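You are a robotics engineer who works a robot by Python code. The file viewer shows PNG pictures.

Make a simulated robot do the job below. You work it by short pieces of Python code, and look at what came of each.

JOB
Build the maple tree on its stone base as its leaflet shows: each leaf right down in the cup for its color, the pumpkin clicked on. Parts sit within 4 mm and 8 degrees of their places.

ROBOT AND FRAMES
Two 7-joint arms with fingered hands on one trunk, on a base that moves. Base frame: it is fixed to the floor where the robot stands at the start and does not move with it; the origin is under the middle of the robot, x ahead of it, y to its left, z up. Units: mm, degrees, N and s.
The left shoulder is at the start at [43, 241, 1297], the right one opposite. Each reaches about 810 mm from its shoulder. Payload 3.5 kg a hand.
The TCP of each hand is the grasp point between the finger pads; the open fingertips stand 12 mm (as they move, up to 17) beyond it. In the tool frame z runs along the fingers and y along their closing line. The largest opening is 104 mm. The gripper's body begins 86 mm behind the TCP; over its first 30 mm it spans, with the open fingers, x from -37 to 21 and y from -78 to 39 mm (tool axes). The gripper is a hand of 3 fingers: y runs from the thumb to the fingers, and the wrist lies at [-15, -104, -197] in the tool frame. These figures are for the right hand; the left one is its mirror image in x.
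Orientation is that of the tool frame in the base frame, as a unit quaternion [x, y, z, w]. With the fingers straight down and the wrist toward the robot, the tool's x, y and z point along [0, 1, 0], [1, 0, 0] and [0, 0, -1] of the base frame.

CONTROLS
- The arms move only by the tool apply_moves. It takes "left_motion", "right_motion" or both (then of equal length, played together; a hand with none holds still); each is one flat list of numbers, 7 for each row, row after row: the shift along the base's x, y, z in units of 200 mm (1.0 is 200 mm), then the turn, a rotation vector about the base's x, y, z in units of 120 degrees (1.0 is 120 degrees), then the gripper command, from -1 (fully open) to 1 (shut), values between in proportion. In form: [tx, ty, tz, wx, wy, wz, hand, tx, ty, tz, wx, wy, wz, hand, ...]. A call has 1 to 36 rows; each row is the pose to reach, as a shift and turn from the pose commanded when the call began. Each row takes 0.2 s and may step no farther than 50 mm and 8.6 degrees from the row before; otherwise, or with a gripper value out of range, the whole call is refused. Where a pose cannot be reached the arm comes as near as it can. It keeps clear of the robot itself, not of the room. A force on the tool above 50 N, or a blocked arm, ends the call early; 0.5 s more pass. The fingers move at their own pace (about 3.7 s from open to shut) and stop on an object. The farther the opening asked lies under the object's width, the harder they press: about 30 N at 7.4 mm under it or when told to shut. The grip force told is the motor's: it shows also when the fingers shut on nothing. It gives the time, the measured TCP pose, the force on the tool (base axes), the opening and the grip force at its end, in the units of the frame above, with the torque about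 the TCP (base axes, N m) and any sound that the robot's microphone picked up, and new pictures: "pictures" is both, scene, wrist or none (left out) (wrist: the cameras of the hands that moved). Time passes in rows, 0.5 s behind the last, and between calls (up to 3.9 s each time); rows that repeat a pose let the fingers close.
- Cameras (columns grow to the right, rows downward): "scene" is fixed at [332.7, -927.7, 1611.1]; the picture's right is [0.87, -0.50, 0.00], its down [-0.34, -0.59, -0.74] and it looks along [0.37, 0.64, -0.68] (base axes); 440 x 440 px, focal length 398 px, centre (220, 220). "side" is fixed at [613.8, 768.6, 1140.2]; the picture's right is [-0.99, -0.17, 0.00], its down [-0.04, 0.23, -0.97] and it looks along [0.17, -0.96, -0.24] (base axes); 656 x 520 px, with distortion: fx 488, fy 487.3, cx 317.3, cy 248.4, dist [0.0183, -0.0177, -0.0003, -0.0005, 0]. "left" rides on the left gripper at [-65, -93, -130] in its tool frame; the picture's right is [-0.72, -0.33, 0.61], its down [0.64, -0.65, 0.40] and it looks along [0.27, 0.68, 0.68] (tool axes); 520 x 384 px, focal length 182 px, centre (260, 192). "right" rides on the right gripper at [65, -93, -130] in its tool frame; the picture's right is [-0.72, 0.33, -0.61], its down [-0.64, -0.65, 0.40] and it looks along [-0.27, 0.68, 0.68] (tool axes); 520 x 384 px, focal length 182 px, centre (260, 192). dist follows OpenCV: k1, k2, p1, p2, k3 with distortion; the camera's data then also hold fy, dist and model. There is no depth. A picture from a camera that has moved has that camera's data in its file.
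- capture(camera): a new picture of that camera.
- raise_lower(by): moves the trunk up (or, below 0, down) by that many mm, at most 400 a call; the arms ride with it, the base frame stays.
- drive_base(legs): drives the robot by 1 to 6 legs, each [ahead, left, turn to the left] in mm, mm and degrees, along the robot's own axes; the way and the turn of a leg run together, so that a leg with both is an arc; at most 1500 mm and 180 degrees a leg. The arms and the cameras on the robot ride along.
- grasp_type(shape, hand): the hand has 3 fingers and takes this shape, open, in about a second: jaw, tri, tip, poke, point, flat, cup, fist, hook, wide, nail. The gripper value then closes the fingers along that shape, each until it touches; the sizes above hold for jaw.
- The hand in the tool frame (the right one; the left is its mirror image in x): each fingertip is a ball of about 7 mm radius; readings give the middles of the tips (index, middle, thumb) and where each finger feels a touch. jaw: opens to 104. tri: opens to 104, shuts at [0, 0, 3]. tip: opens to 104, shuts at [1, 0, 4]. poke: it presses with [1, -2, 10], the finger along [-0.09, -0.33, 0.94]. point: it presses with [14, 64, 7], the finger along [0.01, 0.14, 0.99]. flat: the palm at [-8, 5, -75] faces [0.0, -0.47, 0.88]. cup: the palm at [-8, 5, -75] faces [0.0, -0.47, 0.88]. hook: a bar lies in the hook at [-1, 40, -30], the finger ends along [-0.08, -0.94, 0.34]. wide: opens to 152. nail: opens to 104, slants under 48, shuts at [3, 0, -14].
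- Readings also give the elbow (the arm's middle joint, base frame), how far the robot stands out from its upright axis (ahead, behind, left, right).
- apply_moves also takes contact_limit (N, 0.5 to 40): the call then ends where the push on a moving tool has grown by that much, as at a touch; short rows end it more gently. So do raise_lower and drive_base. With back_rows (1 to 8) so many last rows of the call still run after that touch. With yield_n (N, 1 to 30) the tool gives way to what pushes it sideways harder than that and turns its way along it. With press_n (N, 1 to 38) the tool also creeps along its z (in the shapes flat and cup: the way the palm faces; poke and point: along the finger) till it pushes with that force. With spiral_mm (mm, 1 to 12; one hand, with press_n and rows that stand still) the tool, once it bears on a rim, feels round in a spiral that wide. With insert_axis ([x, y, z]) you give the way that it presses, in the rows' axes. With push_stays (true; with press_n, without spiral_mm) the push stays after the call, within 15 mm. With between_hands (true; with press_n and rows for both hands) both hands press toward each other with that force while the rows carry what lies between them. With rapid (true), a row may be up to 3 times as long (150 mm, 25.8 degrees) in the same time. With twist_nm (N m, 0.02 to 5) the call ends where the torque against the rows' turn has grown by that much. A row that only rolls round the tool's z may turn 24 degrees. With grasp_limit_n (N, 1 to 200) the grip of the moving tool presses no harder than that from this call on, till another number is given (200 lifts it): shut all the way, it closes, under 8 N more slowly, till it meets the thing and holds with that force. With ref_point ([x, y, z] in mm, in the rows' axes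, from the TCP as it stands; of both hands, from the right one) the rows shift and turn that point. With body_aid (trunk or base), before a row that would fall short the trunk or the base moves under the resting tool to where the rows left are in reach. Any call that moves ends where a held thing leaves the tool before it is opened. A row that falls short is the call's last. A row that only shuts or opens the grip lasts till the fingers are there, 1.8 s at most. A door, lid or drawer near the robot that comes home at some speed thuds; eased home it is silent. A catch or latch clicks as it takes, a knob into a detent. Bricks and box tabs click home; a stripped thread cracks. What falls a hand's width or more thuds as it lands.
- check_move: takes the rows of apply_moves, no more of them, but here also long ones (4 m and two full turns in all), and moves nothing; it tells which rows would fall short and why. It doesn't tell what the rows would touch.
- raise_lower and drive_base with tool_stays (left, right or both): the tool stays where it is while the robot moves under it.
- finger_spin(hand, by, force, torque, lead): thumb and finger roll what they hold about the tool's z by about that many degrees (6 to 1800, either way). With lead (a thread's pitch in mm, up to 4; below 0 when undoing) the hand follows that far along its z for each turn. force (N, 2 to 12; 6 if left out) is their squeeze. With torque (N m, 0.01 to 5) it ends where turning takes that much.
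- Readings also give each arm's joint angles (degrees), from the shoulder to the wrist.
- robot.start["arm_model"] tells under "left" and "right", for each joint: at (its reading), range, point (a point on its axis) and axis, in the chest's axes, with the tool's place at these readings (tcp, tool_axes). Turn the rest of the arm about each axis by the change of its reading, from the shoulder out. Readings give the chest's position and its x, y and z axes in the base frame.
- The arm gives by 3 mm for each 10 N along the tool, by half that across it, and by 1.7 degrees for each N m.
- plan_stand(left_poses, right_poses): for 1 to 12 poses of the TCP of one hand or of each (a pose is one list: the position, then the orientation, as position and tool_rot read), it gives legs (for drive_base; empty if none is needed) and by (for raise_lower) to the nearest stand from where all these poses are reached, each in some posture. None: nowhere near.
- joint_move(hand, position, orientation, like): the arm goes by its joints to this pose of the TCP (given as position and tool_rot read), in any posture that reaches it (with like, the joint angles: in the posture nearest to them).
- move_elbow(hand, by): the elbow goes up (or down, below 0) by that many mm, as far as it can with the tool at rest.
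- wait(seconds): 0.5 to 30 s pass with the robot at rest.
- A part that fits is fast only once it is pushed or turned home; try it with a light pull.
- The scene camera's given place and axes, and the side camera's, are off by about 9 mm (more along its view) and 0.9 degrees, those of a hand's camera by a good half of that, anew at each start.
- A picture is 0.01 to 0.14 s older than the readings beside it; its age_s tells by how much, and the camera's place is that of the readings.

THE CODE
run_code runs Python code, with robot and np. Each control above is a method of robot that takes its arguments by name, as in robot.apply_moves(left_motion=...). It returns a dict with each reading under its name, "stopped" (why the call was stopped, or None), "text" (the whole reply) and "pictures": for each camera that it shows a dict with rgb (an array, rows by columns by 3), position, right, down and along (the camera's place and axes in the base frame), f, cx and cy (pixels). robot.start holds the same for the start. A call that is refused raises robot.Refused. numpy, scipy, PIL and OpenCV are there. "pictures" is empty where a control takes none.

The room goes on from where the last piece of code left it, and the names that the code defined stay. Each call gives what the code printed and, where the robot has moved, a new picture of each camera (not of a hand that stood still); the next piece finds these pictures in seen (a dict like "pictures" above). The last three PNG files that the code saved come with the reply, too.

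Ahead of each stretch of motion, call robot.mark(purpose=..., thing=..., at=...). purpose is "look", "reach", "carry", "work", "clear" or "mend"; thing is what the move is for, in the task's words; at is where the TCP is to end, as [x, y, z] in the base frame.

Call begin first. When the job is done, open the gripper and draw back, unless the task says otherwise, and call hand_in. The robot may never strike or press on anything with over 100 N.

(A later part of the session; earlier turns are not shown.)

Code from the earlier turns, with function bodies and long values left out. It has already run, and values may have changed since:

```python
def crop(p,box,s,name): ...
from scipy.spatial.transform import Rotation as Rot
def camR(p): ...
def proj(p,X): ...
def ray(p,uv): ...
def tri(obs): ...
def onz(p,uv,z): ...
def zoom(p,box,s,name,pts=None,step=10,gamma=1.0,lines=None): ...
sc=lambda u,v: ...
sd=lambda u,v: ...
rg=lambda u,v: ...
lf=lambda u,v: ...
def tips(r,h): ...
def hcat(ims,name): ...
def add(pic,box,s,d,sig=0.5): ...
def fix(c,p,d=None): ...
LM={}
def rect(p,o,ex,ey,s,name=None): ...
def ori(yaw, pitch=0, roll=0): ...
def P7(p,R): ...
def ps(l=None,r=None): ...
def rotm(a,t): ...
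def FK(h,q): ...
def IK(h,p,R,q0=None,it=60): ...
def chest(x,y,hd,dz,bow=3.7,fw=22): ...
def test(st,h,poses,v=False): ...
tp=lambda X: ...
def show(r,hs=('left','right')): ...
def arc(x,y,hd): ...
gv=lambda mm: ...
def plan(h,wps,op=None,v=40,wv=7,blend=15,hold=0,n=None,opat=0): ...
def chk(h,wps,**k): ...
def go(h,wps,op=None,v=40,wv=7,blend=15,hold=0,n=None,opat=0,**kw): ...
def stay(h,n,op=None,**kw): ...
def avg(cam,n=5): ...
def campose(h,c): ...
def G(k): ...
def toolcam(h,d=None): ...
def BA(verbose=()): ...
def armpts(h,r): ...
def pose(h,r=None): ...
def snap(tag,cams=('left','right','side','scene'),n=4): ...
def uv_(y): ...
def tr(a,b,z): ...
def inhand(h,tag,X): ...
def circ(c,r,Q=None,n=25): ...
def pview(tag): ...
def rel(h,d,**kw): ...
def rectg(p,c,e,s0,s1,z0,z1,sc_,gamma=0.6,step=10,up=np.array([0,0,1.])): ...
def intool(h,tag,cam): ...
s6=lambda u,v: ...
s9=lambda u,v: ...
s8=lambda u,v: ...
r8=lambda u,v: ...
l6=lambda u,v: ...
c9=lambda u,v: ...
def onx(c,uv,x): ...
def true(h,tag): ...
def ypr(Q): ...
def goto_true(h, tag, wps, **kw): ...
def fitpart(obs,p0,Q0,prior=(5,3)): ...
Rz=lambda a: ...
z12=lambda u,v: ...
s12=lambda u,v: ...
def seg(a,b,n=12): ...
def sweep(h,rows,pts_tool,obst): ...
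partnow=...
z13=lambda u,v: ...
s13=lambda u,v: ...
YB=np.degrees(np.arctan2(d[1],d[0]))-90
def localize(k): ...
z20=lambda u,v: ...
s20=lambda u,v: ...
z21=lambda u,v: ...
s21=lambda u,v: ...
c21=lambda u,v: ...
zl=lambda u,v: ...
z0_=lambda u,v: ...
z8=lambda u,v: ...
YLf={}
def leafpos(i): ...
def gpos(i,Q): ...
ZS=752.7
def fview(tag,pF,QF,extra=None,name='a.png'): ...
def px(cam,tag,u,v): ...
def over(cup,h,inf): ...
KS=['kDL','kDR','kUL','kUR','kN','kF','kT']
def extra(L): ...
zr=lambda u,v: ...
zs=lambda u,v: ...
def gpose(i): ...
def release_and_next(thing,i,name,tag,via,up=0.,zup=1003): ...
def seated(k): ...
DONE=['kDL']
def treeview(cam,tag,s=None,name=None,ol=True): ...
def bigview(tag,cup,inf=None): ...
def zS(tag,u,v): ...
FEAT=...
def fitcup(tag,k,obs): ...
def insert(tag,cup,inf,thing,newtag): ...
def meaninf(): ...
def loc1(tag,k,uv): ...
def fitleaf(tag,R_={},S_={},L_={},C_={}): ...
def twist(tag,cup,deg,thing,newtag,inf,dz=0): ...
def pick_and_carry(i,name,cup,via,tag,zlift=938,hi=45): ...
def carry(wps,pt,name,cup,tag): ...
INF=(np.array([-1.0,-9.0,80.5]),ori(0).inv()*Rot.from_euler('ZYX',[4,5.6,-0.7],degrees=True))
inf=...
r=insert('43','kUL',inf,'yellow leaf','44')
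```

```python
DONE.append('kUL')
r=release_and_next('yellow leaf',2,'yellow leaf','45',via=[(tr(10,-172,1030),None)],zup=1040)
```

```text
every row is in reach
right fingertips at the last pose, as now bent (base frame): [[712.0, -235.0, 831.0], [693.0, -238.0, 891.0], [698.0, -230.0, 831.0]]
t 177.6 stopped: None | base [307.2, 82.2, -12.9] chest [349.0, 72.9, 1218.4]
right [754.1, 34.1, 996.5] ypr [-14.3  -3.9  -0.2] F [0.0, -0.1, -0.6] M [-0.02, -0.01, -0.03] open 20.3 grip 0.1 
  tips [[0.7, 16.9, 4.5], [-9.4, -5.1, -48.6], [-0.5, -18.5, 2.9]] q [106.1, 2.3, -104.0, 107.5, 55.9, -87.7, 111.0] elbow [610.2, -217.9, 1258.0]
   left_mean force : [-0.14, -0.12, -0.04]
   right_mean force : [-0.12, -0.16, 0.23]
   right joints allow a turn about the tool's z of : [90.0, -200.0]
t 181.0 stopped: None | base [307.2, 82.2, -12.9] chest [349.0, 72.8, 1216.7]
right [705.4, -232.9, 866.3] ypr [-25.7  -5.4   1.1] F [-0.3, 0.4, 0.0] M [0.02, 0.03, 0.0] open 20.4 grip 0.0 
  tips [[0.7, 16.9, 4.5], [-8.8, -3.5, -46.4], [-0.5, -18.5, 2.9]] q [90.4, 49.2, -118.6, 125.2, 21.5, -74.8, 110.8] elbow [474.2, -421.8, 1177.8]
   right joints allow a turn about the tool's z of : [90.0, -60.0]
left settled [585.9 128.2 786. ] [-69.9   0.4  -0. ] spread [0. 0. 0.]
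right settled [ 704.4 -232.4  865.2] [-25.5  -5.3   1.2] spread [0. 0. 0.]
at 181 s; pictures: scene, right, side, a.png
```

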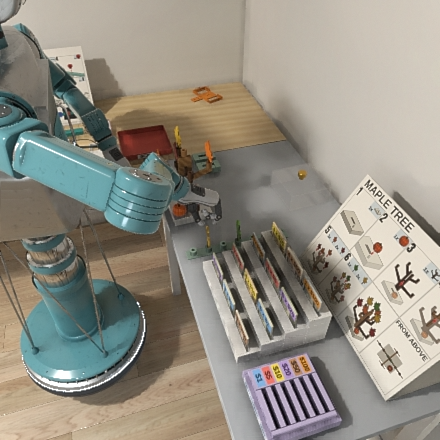

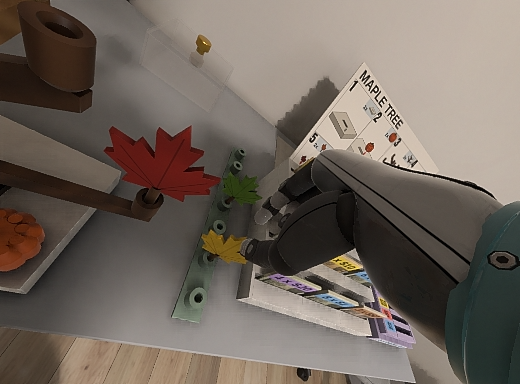

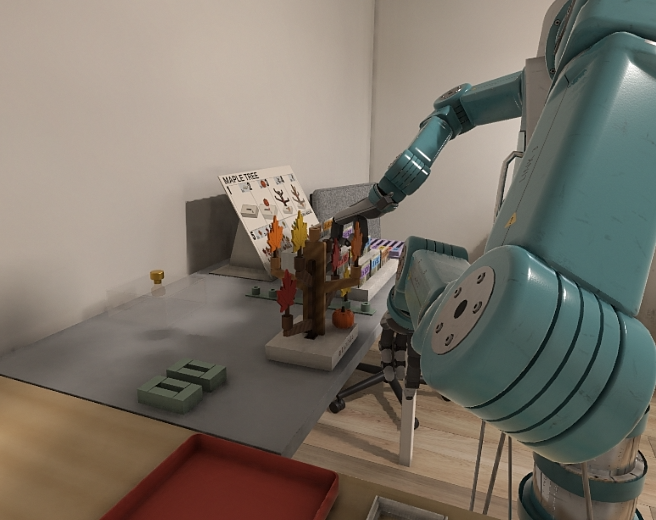

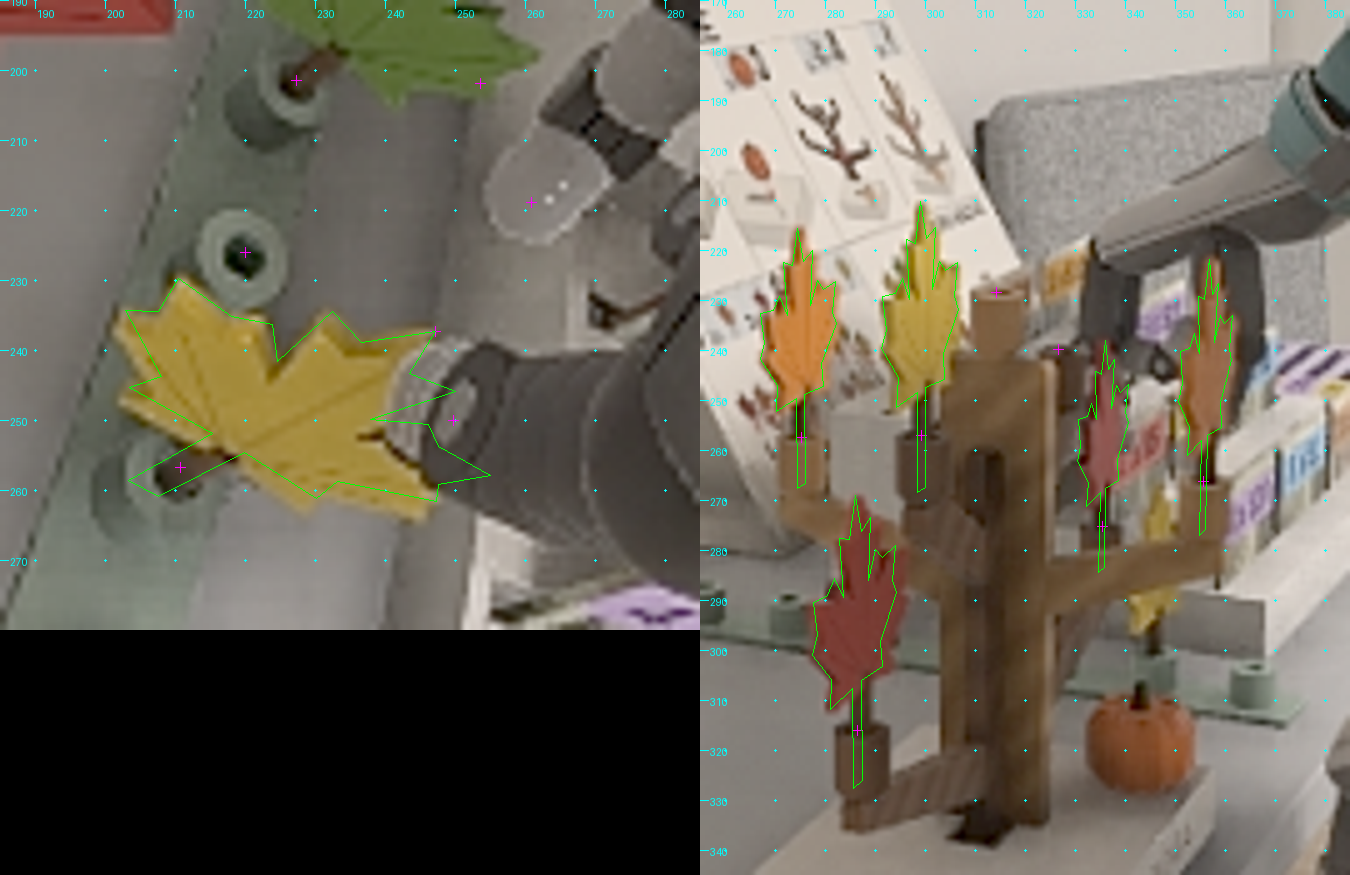

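```python
r=pick_and_carry(2,'yellow leaf','kUR',[tr(3,-150,1038)],'46',zlift=950,hi=20)
```

```text
every row is in reach
right fingertips at the last pose, as now bent (base frame): [[747.0, -99.0, 994.0], [719.0, -101.0, 1043.0], [713.0, -89.0, 992.0]]
t 182.3 stopped: None | base [307.2, 82.2, -12.9] chest [349.1, 72.2, 1217.9]
right [704.9, -232.3, 835.7] ypr [-26.1  -5.7   1.2] F [0.0, -0.3, 0.4] M [0.03, -0.02, 0.01] open 20.4 grip 0.0 
  tips [[0.7, 16.9, 4.5], [-8.8, -3.5, -46.4], [-0.5, -18.5, 2.9]] q [85.8, 46.6, -120.0, 120.9, 16.6, -73.8, 114.2] elbow [480.5, -412.8, 1158.7]
   right joints allow a turn about the tool's z of : [90.0, -70.0]
t 184.0 stopped: None | base [307.2, 82.2, -12.9] chest [349.1, 72.1, 1217.8]
right [705.2, -232.6, 835.9] ypr [-26.1  -5.7   1.2] F [0.3, 0.5, 0.0] M [-0.02, 0.02, 0.02] open 0.0 grip 6.9 
  tips [[2.1, 3.4, 3.7], [-8.7, -4.3, -52.9], [0.6, -10.3, 3.0]] q [85.9, 46.6, -119.9, 120.9, 16.7, -73.7, 114.2] elbow [477.9, -413.9, 1156.2]
   left_mean force : [-0.13, 0.04, -0.13]
   right_mean force : [-0.07, -0.14, 0.19]
   right_touch : [[1.4, -2.0, 3.4], None, [0.0, -6.1, 4.4]]
   right joints allow a turn about the tool's z of : [90.0, -70.0]
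t 187.0 stopped: None | base [307.2, 82.2, -12.9] chest [349.1, 72.1, 1218.2]
right [730.6, -91.1, 1023.0] ypr [-15.9  -5.4   0.9] F [-0.1, 0.1, 0.3] M [-0.03, -0.01, -0.01] open 0.0 grip 7.1 
  tips [[2.1, 3.4, 3.7], [-9.1, -2.0, -59.1], [0.2, -10.0, 3.3]] q [109.0, 28.4, -103.7, 127.7, 51.9, -86.8, 106.7] elbow [551.3, -342.8, 1269.9]
   right_touch : [[0.7, -1.2, 3.2], None, [1.0, -5.5, 3.1]]
   right joints allow a turn about the tool's z of : [80.0, -250.0]
left settled [585.8 128.1 786. ] [-69.9   0.4  -0.1] spread [0. 0. 0.]
right settled [ 731.2  -92.  1021.9] [-15.7  -5.4   0.8] spread [0. 0. 0.]
at 187 s; pictures: scene, right, side, a.png, b.png
```

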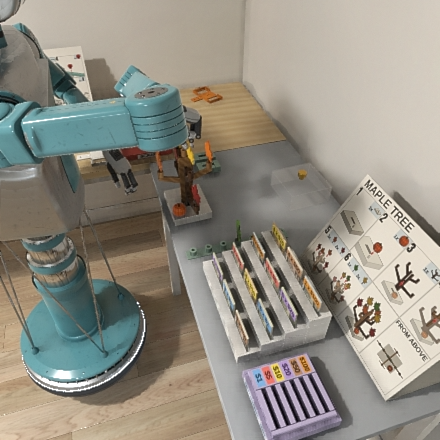

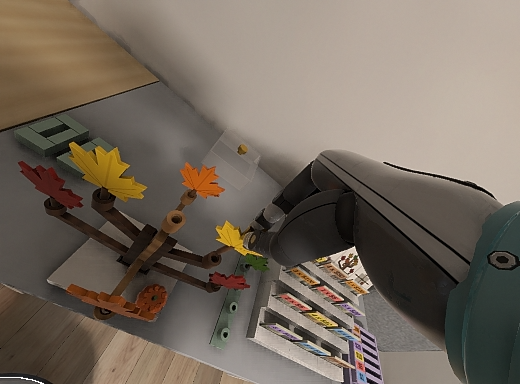

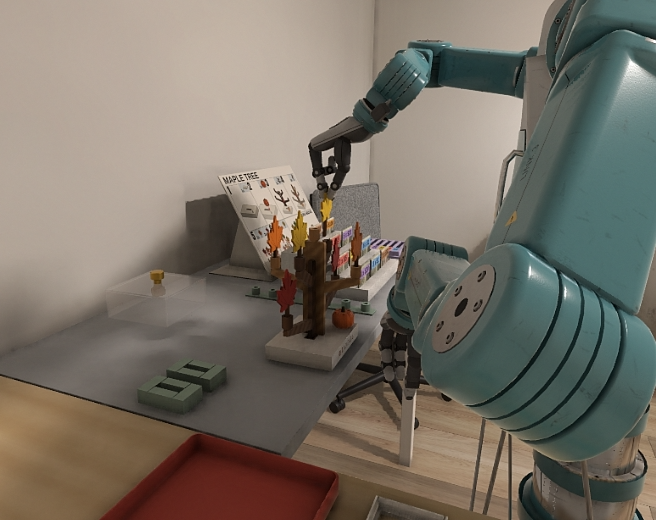

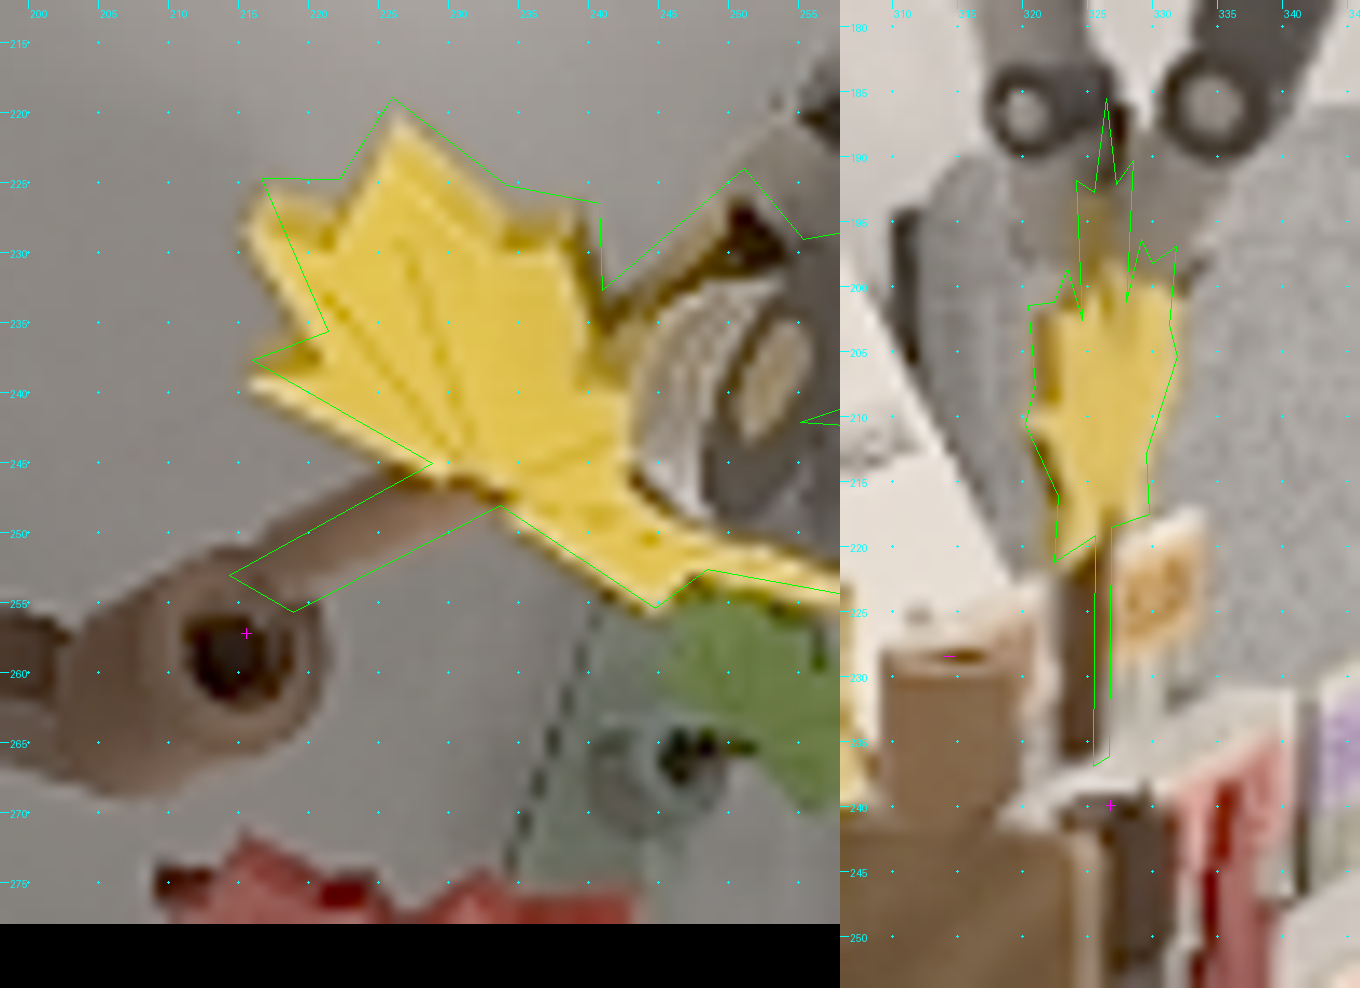

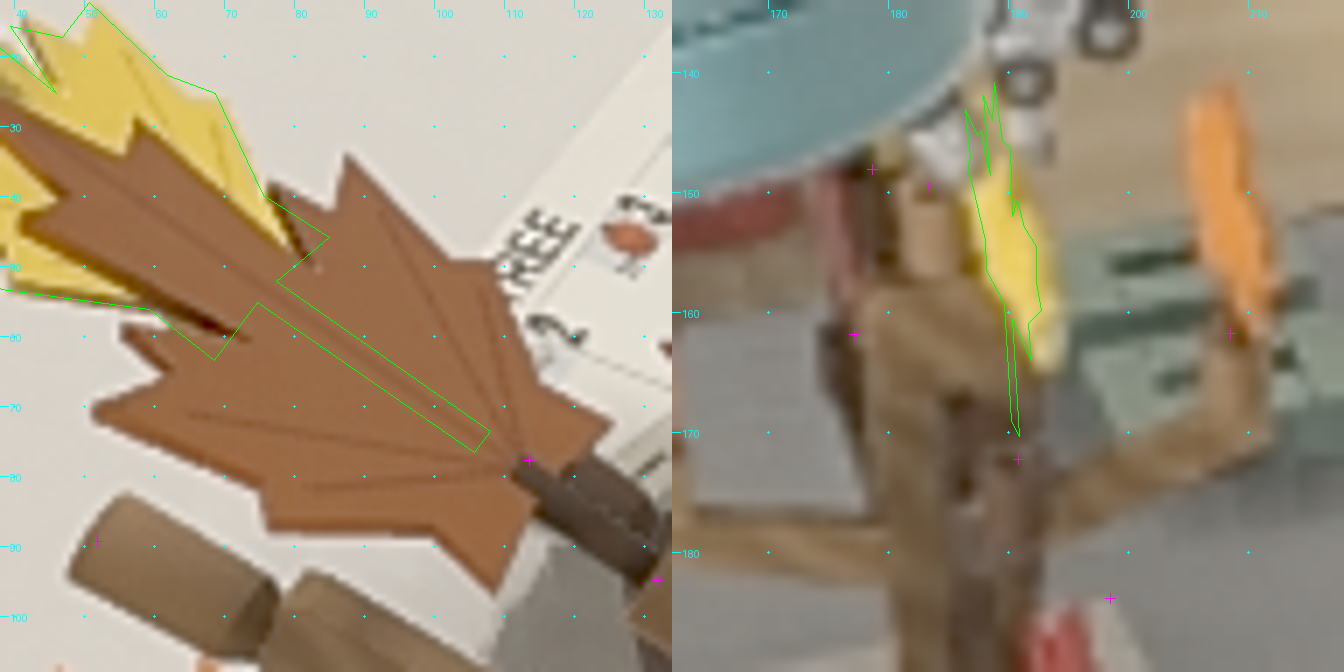

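```python
fitcup('46','kUR',[('side',zS('46',1117,806)),('scene',px('scene','46',1016,460))])
loc1('46','kUR',zr(240,655))
inf=fitleaf('46',dict(A=(395,110),B=(243,218),C=(246,376),D=(655,615),E=(752,170),S=(272,572)),dict(S=(1083,760),T=(1118,105),C=(1055,570),A=(1035,315),Cr=(1150,520)),dict(Ar=(92,5),Br=(215,95)))
```

```text
kUR [728.2 -94.  936. ] moved [-0.8 -0.   0. ]
fit [732.3 -92.4 940.7] ypr [-10.17, -1.89, -0.45] sd [0.38, 0.54, 0.25, 0.4, 0.41, 0.69] res [-1.1  1.2  1.3 -2.3  0.9 -1.2 -0.2  0.8 -1.5  2.4 -0.   1.3  0.9  0.2 -0.8 -0.8 -0.7 -0.9  0.  -1.  -1.8 -0.9 -0.4  0.3  0.2  0.9]
[-1.4 -7.2 81.1] [ 5.5  3.6 -0.8]
at 187 s; pictures: none, as the robot has not moved
```

```python
r=insert('46','kUR',inf,'yellow leaf','47')
```

```text
stem end rel cup before [4.  1.7 6.7]
t 189.2 stopped: None | base [307.2, 82.2, -12.9] chest [349.1, 72.1, 1217.6]
right [729.8, -96.4, 997.0] ypr [-17.1  -3.7   1.4] F [0.4, 0.6, 1.6] M [0.01, 0.02, -0.01] open 0.0 grip 7.2 
  tips [[2.1, 3.4, 3.7], [-9.1, -2.0, -59.1], [0.2, -10.0, 3.3]] q [106.8, 28.7, -106.3, 126.9, 49.9, -85.1, 108.5] elbow [553.1, -345.5, 1256.1]
   right_touch : [[0.8, -0.5, 4.1], None, [1.3, -5.1, 4.1]]
   right joints allow a turn about the tool's z of : [80.0, -70.0]
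left settled [585.8 128.1 786. ] [-69.9   0.4  -0. ] spread [0. 0. 0.]
right settled [728.6 -96.4 997. ] [-17.2  -3.7   1.3] spread [0. 0. 0.]
stem end rel cup [ -1.4  -1.4 -18.5]
at 190 s; pictures: scene, right, side, a.png, b.png
```

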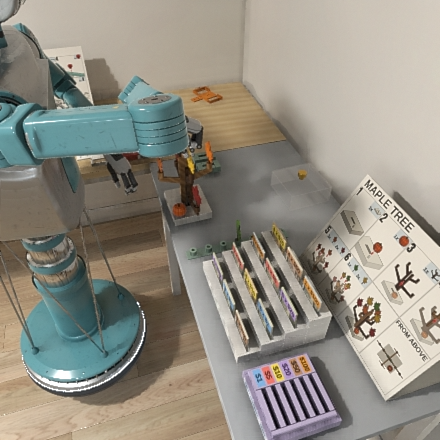

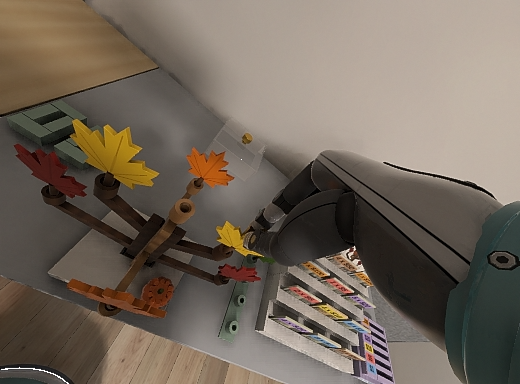

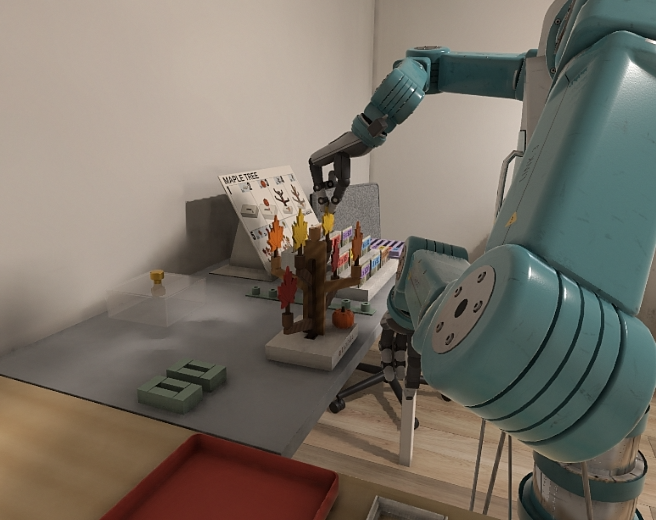

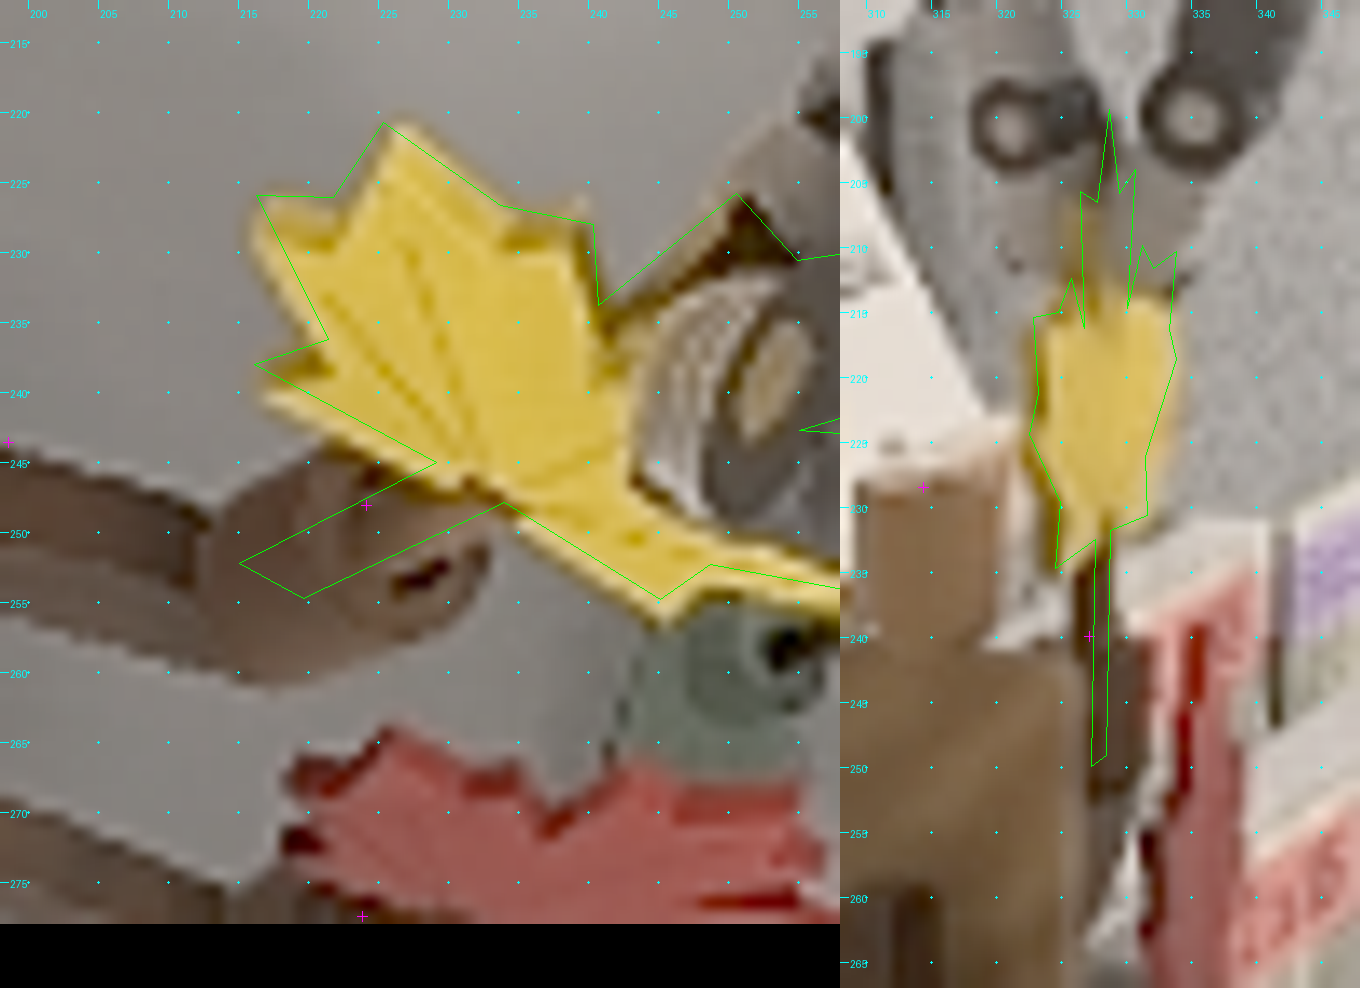

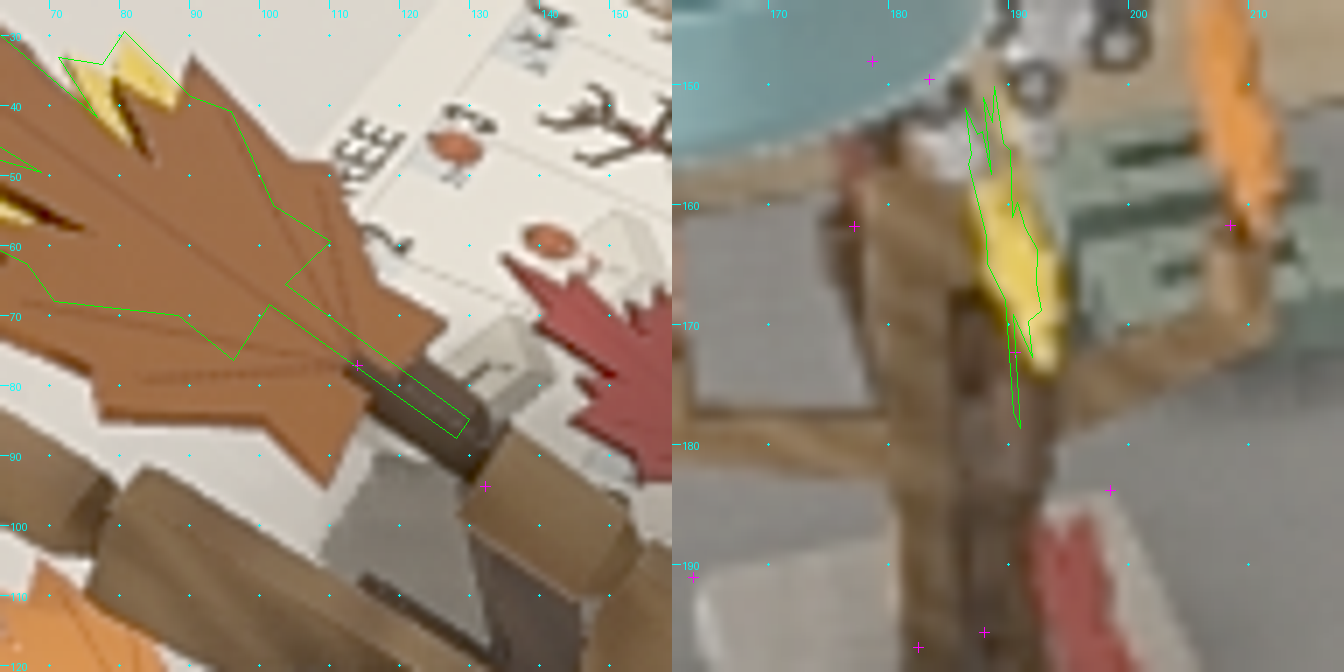

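```python
print(INF[0],(ori(0)*INF[1]).as_euler('ZYX',degrees=True),YLf,ZS)
g,Qg=gpose(4);print('cam at',g+Qg.apply([65,-93,-130]))
for j in robot.start['arm_model']['right']['joints'] if 'joints' in robot.start['arm_model']['right'] else [robot.start['arm_model']['right']]: print(j)
ims=[]
for tag in ('44','47','45'):
    p,Q=true('right',tag);c=p+Q.apply([65,-93,-130]);uv=proj(G('side'+tag),c);u,v=int(uv[0]),int(uv[1]);print(c,uv)
    ims.append(zoom(G('side'+tag),(u-32,v-35,u+32,v+45),7,None,pts=np.array([c]),gamma=0.6))
hcat(ims,'a.png')
```

```text
[-1.  -9.  80.5] [ 4.   5.6 -0.7] {1: np.float64(-4.392325580637518), 2: np.float64(-21.723267287848216), 3: np.float64(-2.9837908992489446), 4: np.float64(-20.38154271618494), 5: np.float64(-1.53935281257084), 6: np.float64(-20.375068939076428), 7: np.float64(-2.383740457487818)} 752.7
cam at [ 723.3 -152.8  955.3]
{'at': [29.84, 35.14, -20.05, 112.12, 27.8, -87.61, 28.44], 'range': [[-66.0, 170.0], [-23.0, 147.0], [-147.0, 147.0], [2.0, 144.0], [-164.0, 164.0], [-115.0, 115.0], [-172.0, 172.0]], 'point': [[20.0, -173.5, 0.0], [20.0, -240.5, 0.0], [56.8, -292.6, -64.2], [169.0, -406.0, -205.4], [251.4, -375.9, -172.9], [382.5, -285.7, -70.3], [418.4, -285.7, -112.0]], 'axis': [[0.0, -1.0, 0.0], [-0.8674, 0.0, -0.4976], [0.4069, -0.5755, -0.7094], [0.0284, -0.7682, 0.6396], [0.6926, 0.4765, 0.5416], [0.3613, -0.879, 0.3113], [0.6527, -0.0001, -0.7576]], 'slides': [False, False, False, False, False, False, False], 'tcp': [499.6, -270.6, -260.3], 'tool_axes': [[-0.0005, 1.0, -0.0005], [0.9979, 0.0005, 0.0653], [0.0653, -0.0005, -0.9979]]}
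[ 672.7  123.5 1118.3] [347.5 142.5]
[ 650.    -7.3 1122.1] [370.5 137.7]
[ 636.7 -131.1  987.4] [379.  210.7]
at 190 s; pictures: a.png
```

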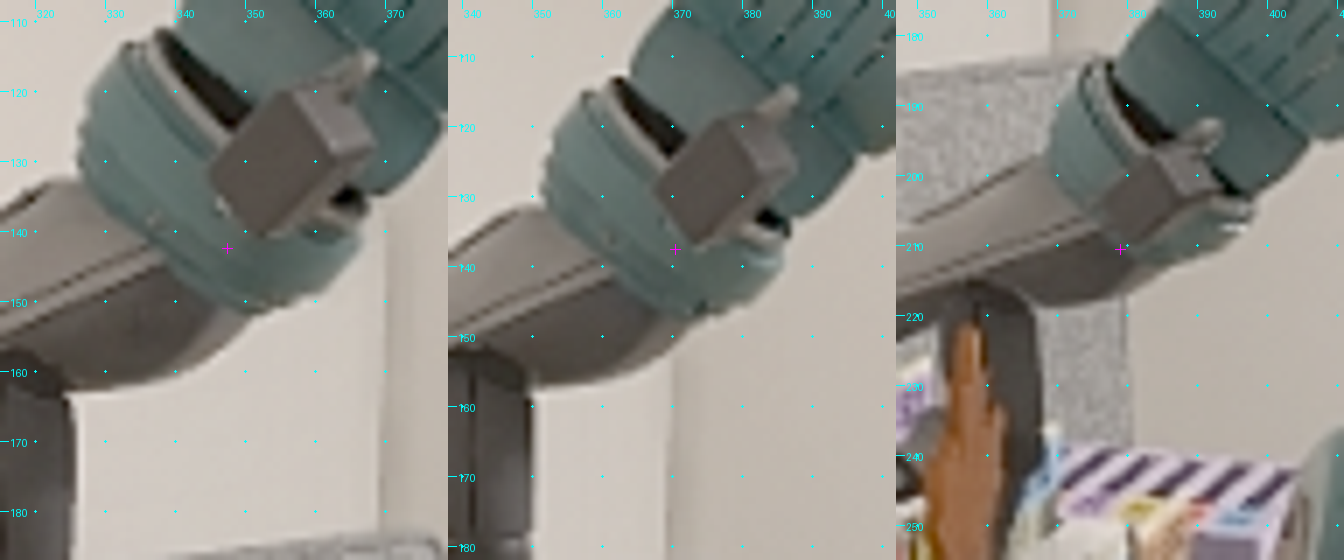

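```python
DONE.append('kUR')
INF0=INF
Rb=ori(0).inv()*Rot.from_euler('ZYX',[4,4.2,-0.3],degrees=True)
Rr=Rb*Rot.from_euler('x',-12,degrees=True)
INF=((Rr*Rb.inv()).apply([-0.5,-7.3,80.]),Rr)
g,Qg=gpose(4);print('g',g,'cam box at',g+Qg.apply([69,-103,-140]))
pt,Qt=over(LM['kT'],6,INF);print(pt)
t=chk('right',[(pose('right')[0]+[0,0,44],pose('right')[1]),(g+[0,0,75],Qg),(g,Qg),(g+[0,0,100],Qg),(tr(45,-80,1082),Qt),(pt+[0,0,28],Qt),(pt-[0,0,28],Qt)],v=48,wv=8,blend=5);print(t[:300])
if t.startswith('every'):
    r=release_and_next('yellow leaf',4,'green leaf','48',via=[(tr(65,-185,1015),None)],zup=1040)
```

```text
g [ 793.2 -253.3  833.6] cam box at [ 708.  -172.6  979.2]
[ 742.5  -28.6 1056.7]
every row is in reach
right fingertips at the last pose, as now bent (base frame): [[746.0, -27.0, 1025.0], [731.0, -48.0, 1084.0], [733.0, -26.0, 1025.0]]
every row is in reach
right fingertips at the last pose, as now bent (base frame): [[797.0, -252.0, 830.0], [779.0, -271.0, 889.0], [785.0, -249.0, 830.0]]
t 191.6 stopped: None | base [307.2, 82.2, -12.9] chest [349.2, 72.1, 1217.6]
right [729.7, -96.4, 996.6] ypr [-17.1  -3.7   1.4] F [0.7, 0.0, 0.1] M [-0.03, 0.0, -0.01] open 21.2 grip 0.1 
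  tips [[-1.1, 17.5, 3.8], [-8.9, -3.8, -48.0], [-0.5, -17.4, 3.4]] q [106.7, 28.7, -106.4, 126.9, 49.9, -85.1, 108.5] elbow [554.6, -342.2, 1256.5]
   left_mean force : [-0.02, 0.01, 0.01]
   right_mean force : [0.15, 0.02, 0.34]
   right joints allow a turn about the tool's z of : [80.0, -70.0]
t 194.3 stopped: None | base [307.2, 82.2, -12.9] chest [349.3, 72.2, 1217.4]
right [793.2, -253.2, 866.2] ypr [-25.5  -3.   12.3] F [-0.4, -0.3, -0.1] M [-0.01, 0.04, 0.01] open 21.2 grip 0.1 
  tips [[-1.1, 17.5, 3.8], [-8.9, -3.8, -48.0], [-0.5, -17.4, 3.4]] q [88.1, 49.2, -110.7, 105.1, 29.9, -50.5, 102.1] elbow [473.9, -421.4, 1171.4]
   right joints allow a turn about the tool's z of : [140.0, -150.0]
left settled [585.8 128.1 786.1] [-69.9   0.4  -0. ] spread [0. 0. 0.]
right settled [ 792.9 -253.8  865.1] [-25.4  -3.   12.4] spread [0. 0. 0.]
at 194 s; pictures: scene, right, side, a.png
```

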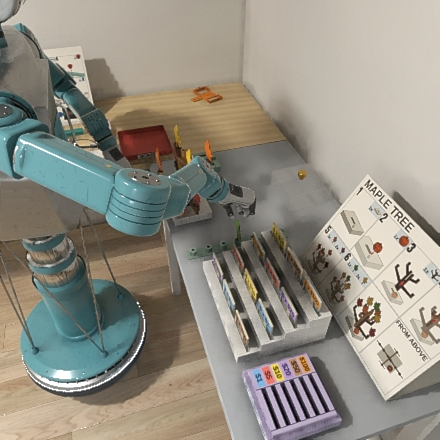

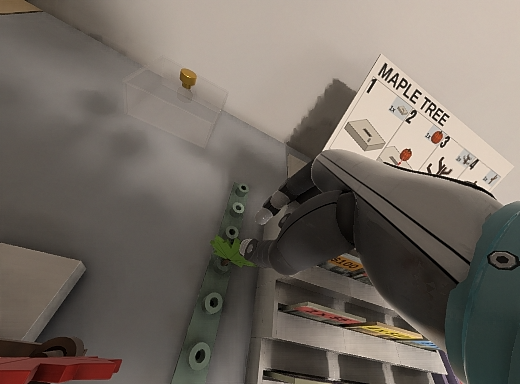

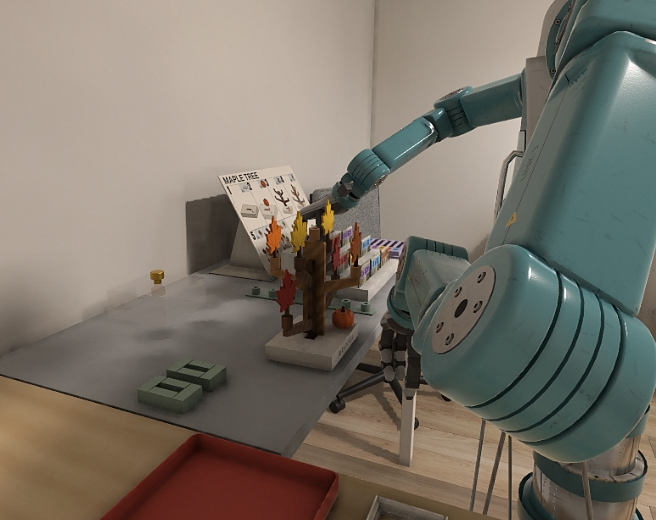

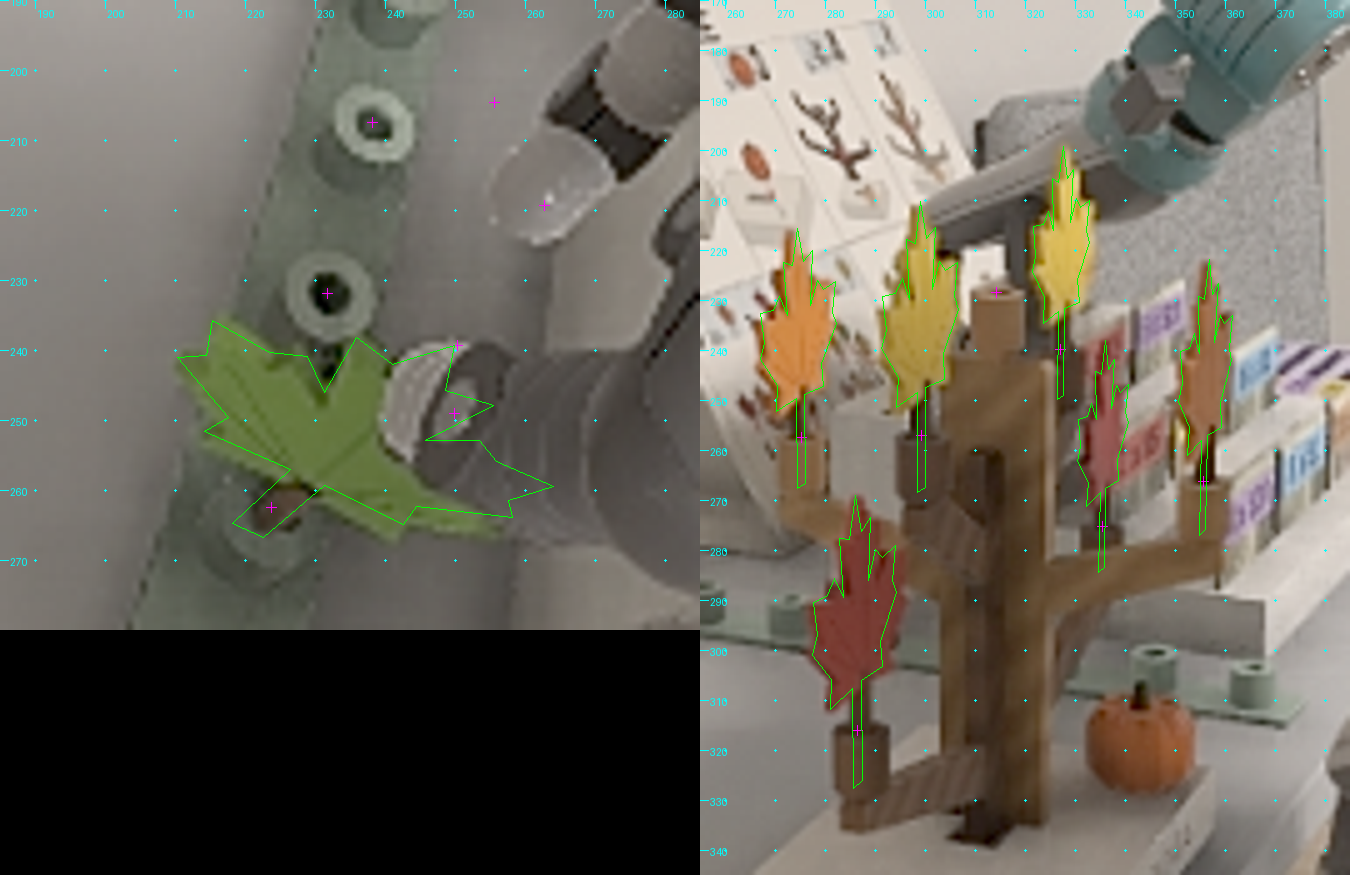

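```python
r=pick_and_carry(4,'green leaf','kT',[tr(45,-78,1080)],'49',zlift=925,hi=24)
```

```text
every row is in reach
right fingertips at the last pose, as now bent (base frame): [[759.0, -33.0, 1028.0], [730.0, -45.0, 1076.0], [725.0, -23.0, 1027.0]]
t 195.6 stopped: None | base [307.2, 82.2, -12.9] chest [349.3, 72.2, 1217.4]
right [793.7, -252.9, 835.7] ypr [-24.9  -3.4  12.4] F [0.4, -0.1, -0.2] M [0.0, 0.0, 0.03] open 21.2 grip 0.1 
  tips [[-1.1, 17.5, 3.8], [-8.9, -3.8, -48.0], [-0.5, -17.4, 3.4]] q [82.9, 47.6, -110.1, 101.5, 24.4, -48.3, 104.5] elbow [473.5, -414.9, 1148.5]
   right joints allow a turn about the tool's z of : [140.0, -140.0]
t 196.9 stopped: None | base [307.2, 82.2, -12.9] chest [349.3, 72.1, 1217.4]
right [793.5, -253.2, 835.8] ypr [-24.9  -3.4  12.3] F [0.0, 0.2, 0.0] M [-0.02, -0.01, -0.01] open 0.6 grip 6.8 
  tips [[0.9, 7.9, 3.0], [-8.7, -3.7, -48.5], [0.5, -6.6, 2.4]] q [82.9, 47.6, -110.1, 101.5, 24.4, -48.3, 104.5] elbow [476.6, -413.8, 1152.9]
   left_mean force : [0.1, 0.05, 0.04]
   right_mean force : [-0.05, 0.11, 0.22]
   right_touch : [[1.0, 3.7, 4.4], None, [-0.4, -1.3, 3.0]]
   right joints allow a turn about the tool's z of : [140.0, -140.0]
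t 200.3 stopped: None | base [307.2, 82.2, -12.9] chest [348.6, 72.4, 1217.7]
right [741.0, -28.1, 1057.2] ypr [-17.1  -3.4  12.9] F [0.6, -0.6, 0.0] M [0.03, -0.01, -0.01] open 0.6 grip 6.7 
  tips [[2.0, 8.1, 3.8], [-9.4, -1.7, -59.6], [0.5, -6.8, 2.9]] q [111.3, 23.8, -98.7, 124.3, 56.8, -81.1, 113.8] elbow [564.9, -325.0, 1281.5]
   right_touch : [[0.8, 3.5, 4.1], None, [0.5, -1.4, 2.9]]
   right joints allow a turn about the tool's z of : [80.0, -60.0]
left settled [585.8 128.1 786.1] [-69.9   0.4  -0. ] spread [0. 0. 0.]
right settled [ 741.2  -29.4 1054.8] [-16.9  -3.3  12.9] spread [0. 0. 0.]
at 200 s; pictures: scene, right, side, a.png, b.png
```

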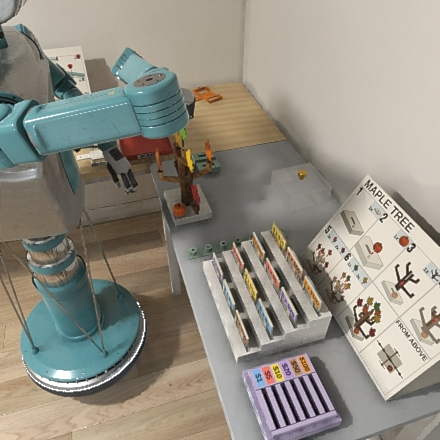

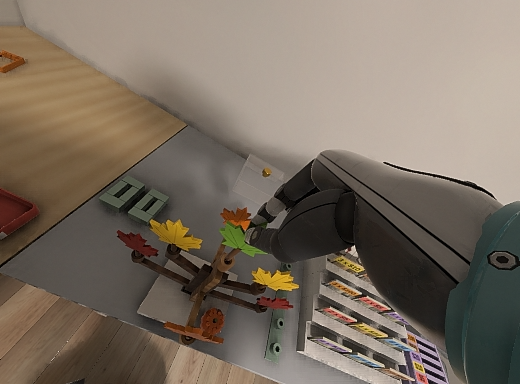

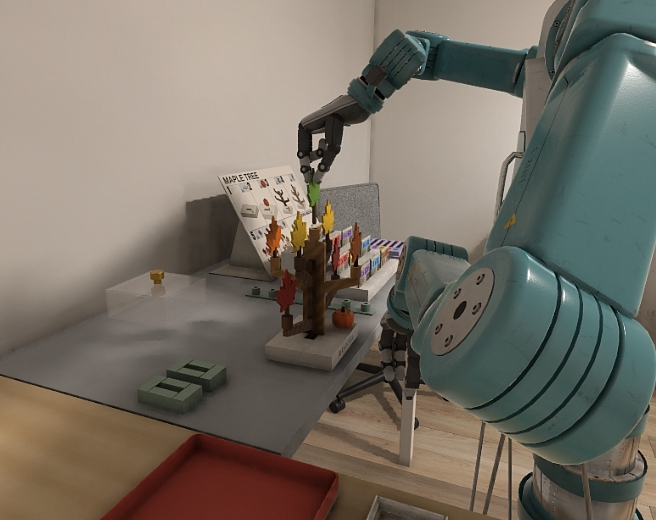

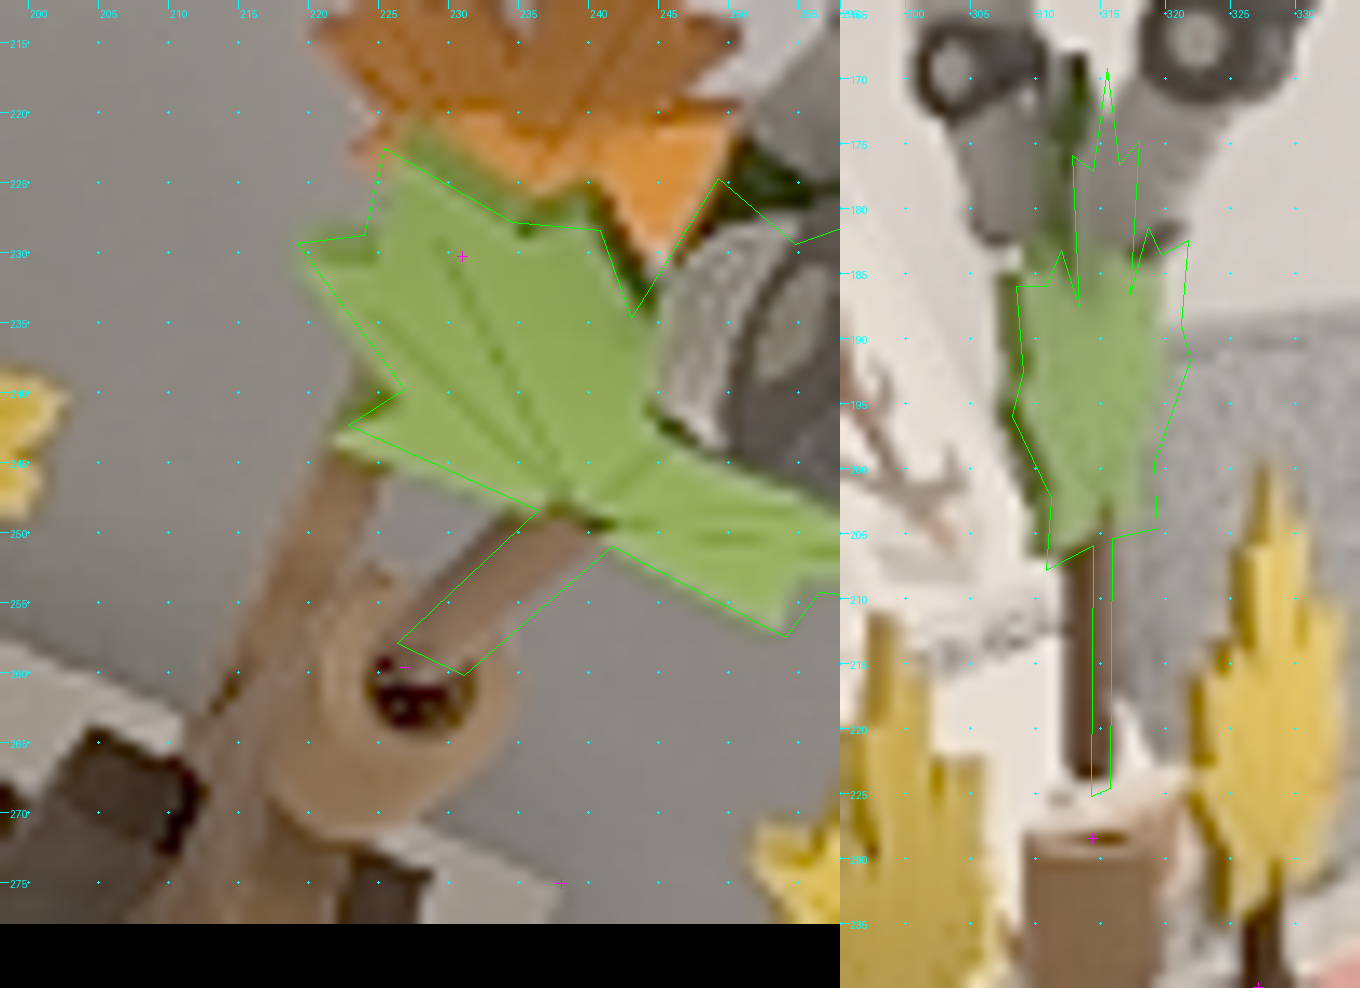

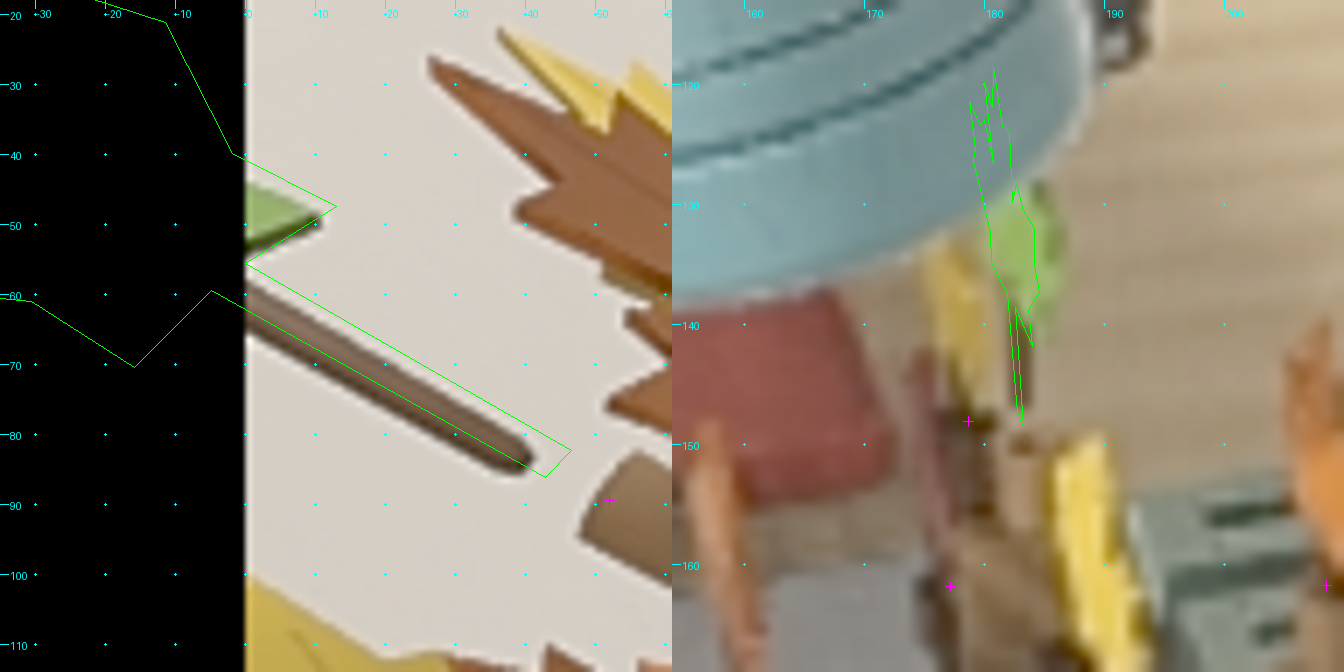

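```python
fitcup('49','kT',[('side',zS('49',1090,838)),('left',px('left','49',607,492)),('scene',px('scene','49',1022,446))])
loc1('49','kT',zr(419,676))
inf=fitleaf('49',dict(A=(405,128),B=(295,245),C=(338,428),D=(775,632),S=(428,660)),dict(S=(1089,778),T=(1075,48),C=(1040,560),A=(1005,272),Cr=(1145,520)),dict(S=(526,462),Cr=(322,220)),dict(S=(1023,418)))
pF,QF=partnow('right','49',inf);d=pF+QF.apply([0,0,2])-LM['kT'];print(d)
e=QF.as_euler('ZYX',degrees=True)
if np.hypot(*d[:2])<3 and abs(e[0]-YB)<4 and max(abs(e[1:]))<3:
    r=insert('49','kT',inf,'green leaf','50')
```

```text
kT [740.8 -28.5 970.9] moved [-0.4 -0.6  0.5]
fit [740.3 -26.3 976.2] ypr [-7.89, 2.14, 1.65] sd [0.34, 0.42, 0.2, 0.46, 0.46, 0.83] res [-0.7  0.   0.6 -1.4  0.8 -1.4  1.  -0.9 -1.  -1.6  2.   1.2  0.8  1.1  0.8 -0.6  1.  -0.7 -1.4  0.   2.3  0.2 -0.8 -1.  -0.9 -1.3]
[-15.3  -6.4  76.9] [  7.6   7.3 -10.7]
[-0.5  2.2  7.3]
stem end rel cup before [-0.5  2.2  7.3]
t 203.0 stopped: None | base [307.2, 82.2, -12.9] chest [348.6, 72.2, 1218.5]
right [739.7, -28.1, 1031.4] ypr [-20.7  -5.5  11.7] F [1.2, -0.2, 2.1] M [-0.04, 0.02, -0.01] open 0.7 grip 7.5 
  tips [[2.0, 8.1, 3.8], [-9.4, -1.7, -59.6], [0.5, -6.8, 2.9]] q [109.1, 20.4, -102.7, 124.9, 51.1, -84.9, 120.9] elbow [574.9, -309.8, 1270.7]
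   right_touch : [[1.4, 2.9, 4.2], None, [1.1, -1.1, 2.4]]
   right joints allow a turn about the tool's z of : [70.0, -70.0]
left settled [585.8 128.2 785.9] [-69.9   0.4  -0. ] spread [0. 0. 0.]
right settled [ 739.2  -29.4 1029.4] [-20.5  -5.4  11.8] spread [0. 0. 0.]
stem end rel cup [ -0.4  -0.5 -18.2]
at 203 s; pictures: scene, right, side, a.png, b.png
```

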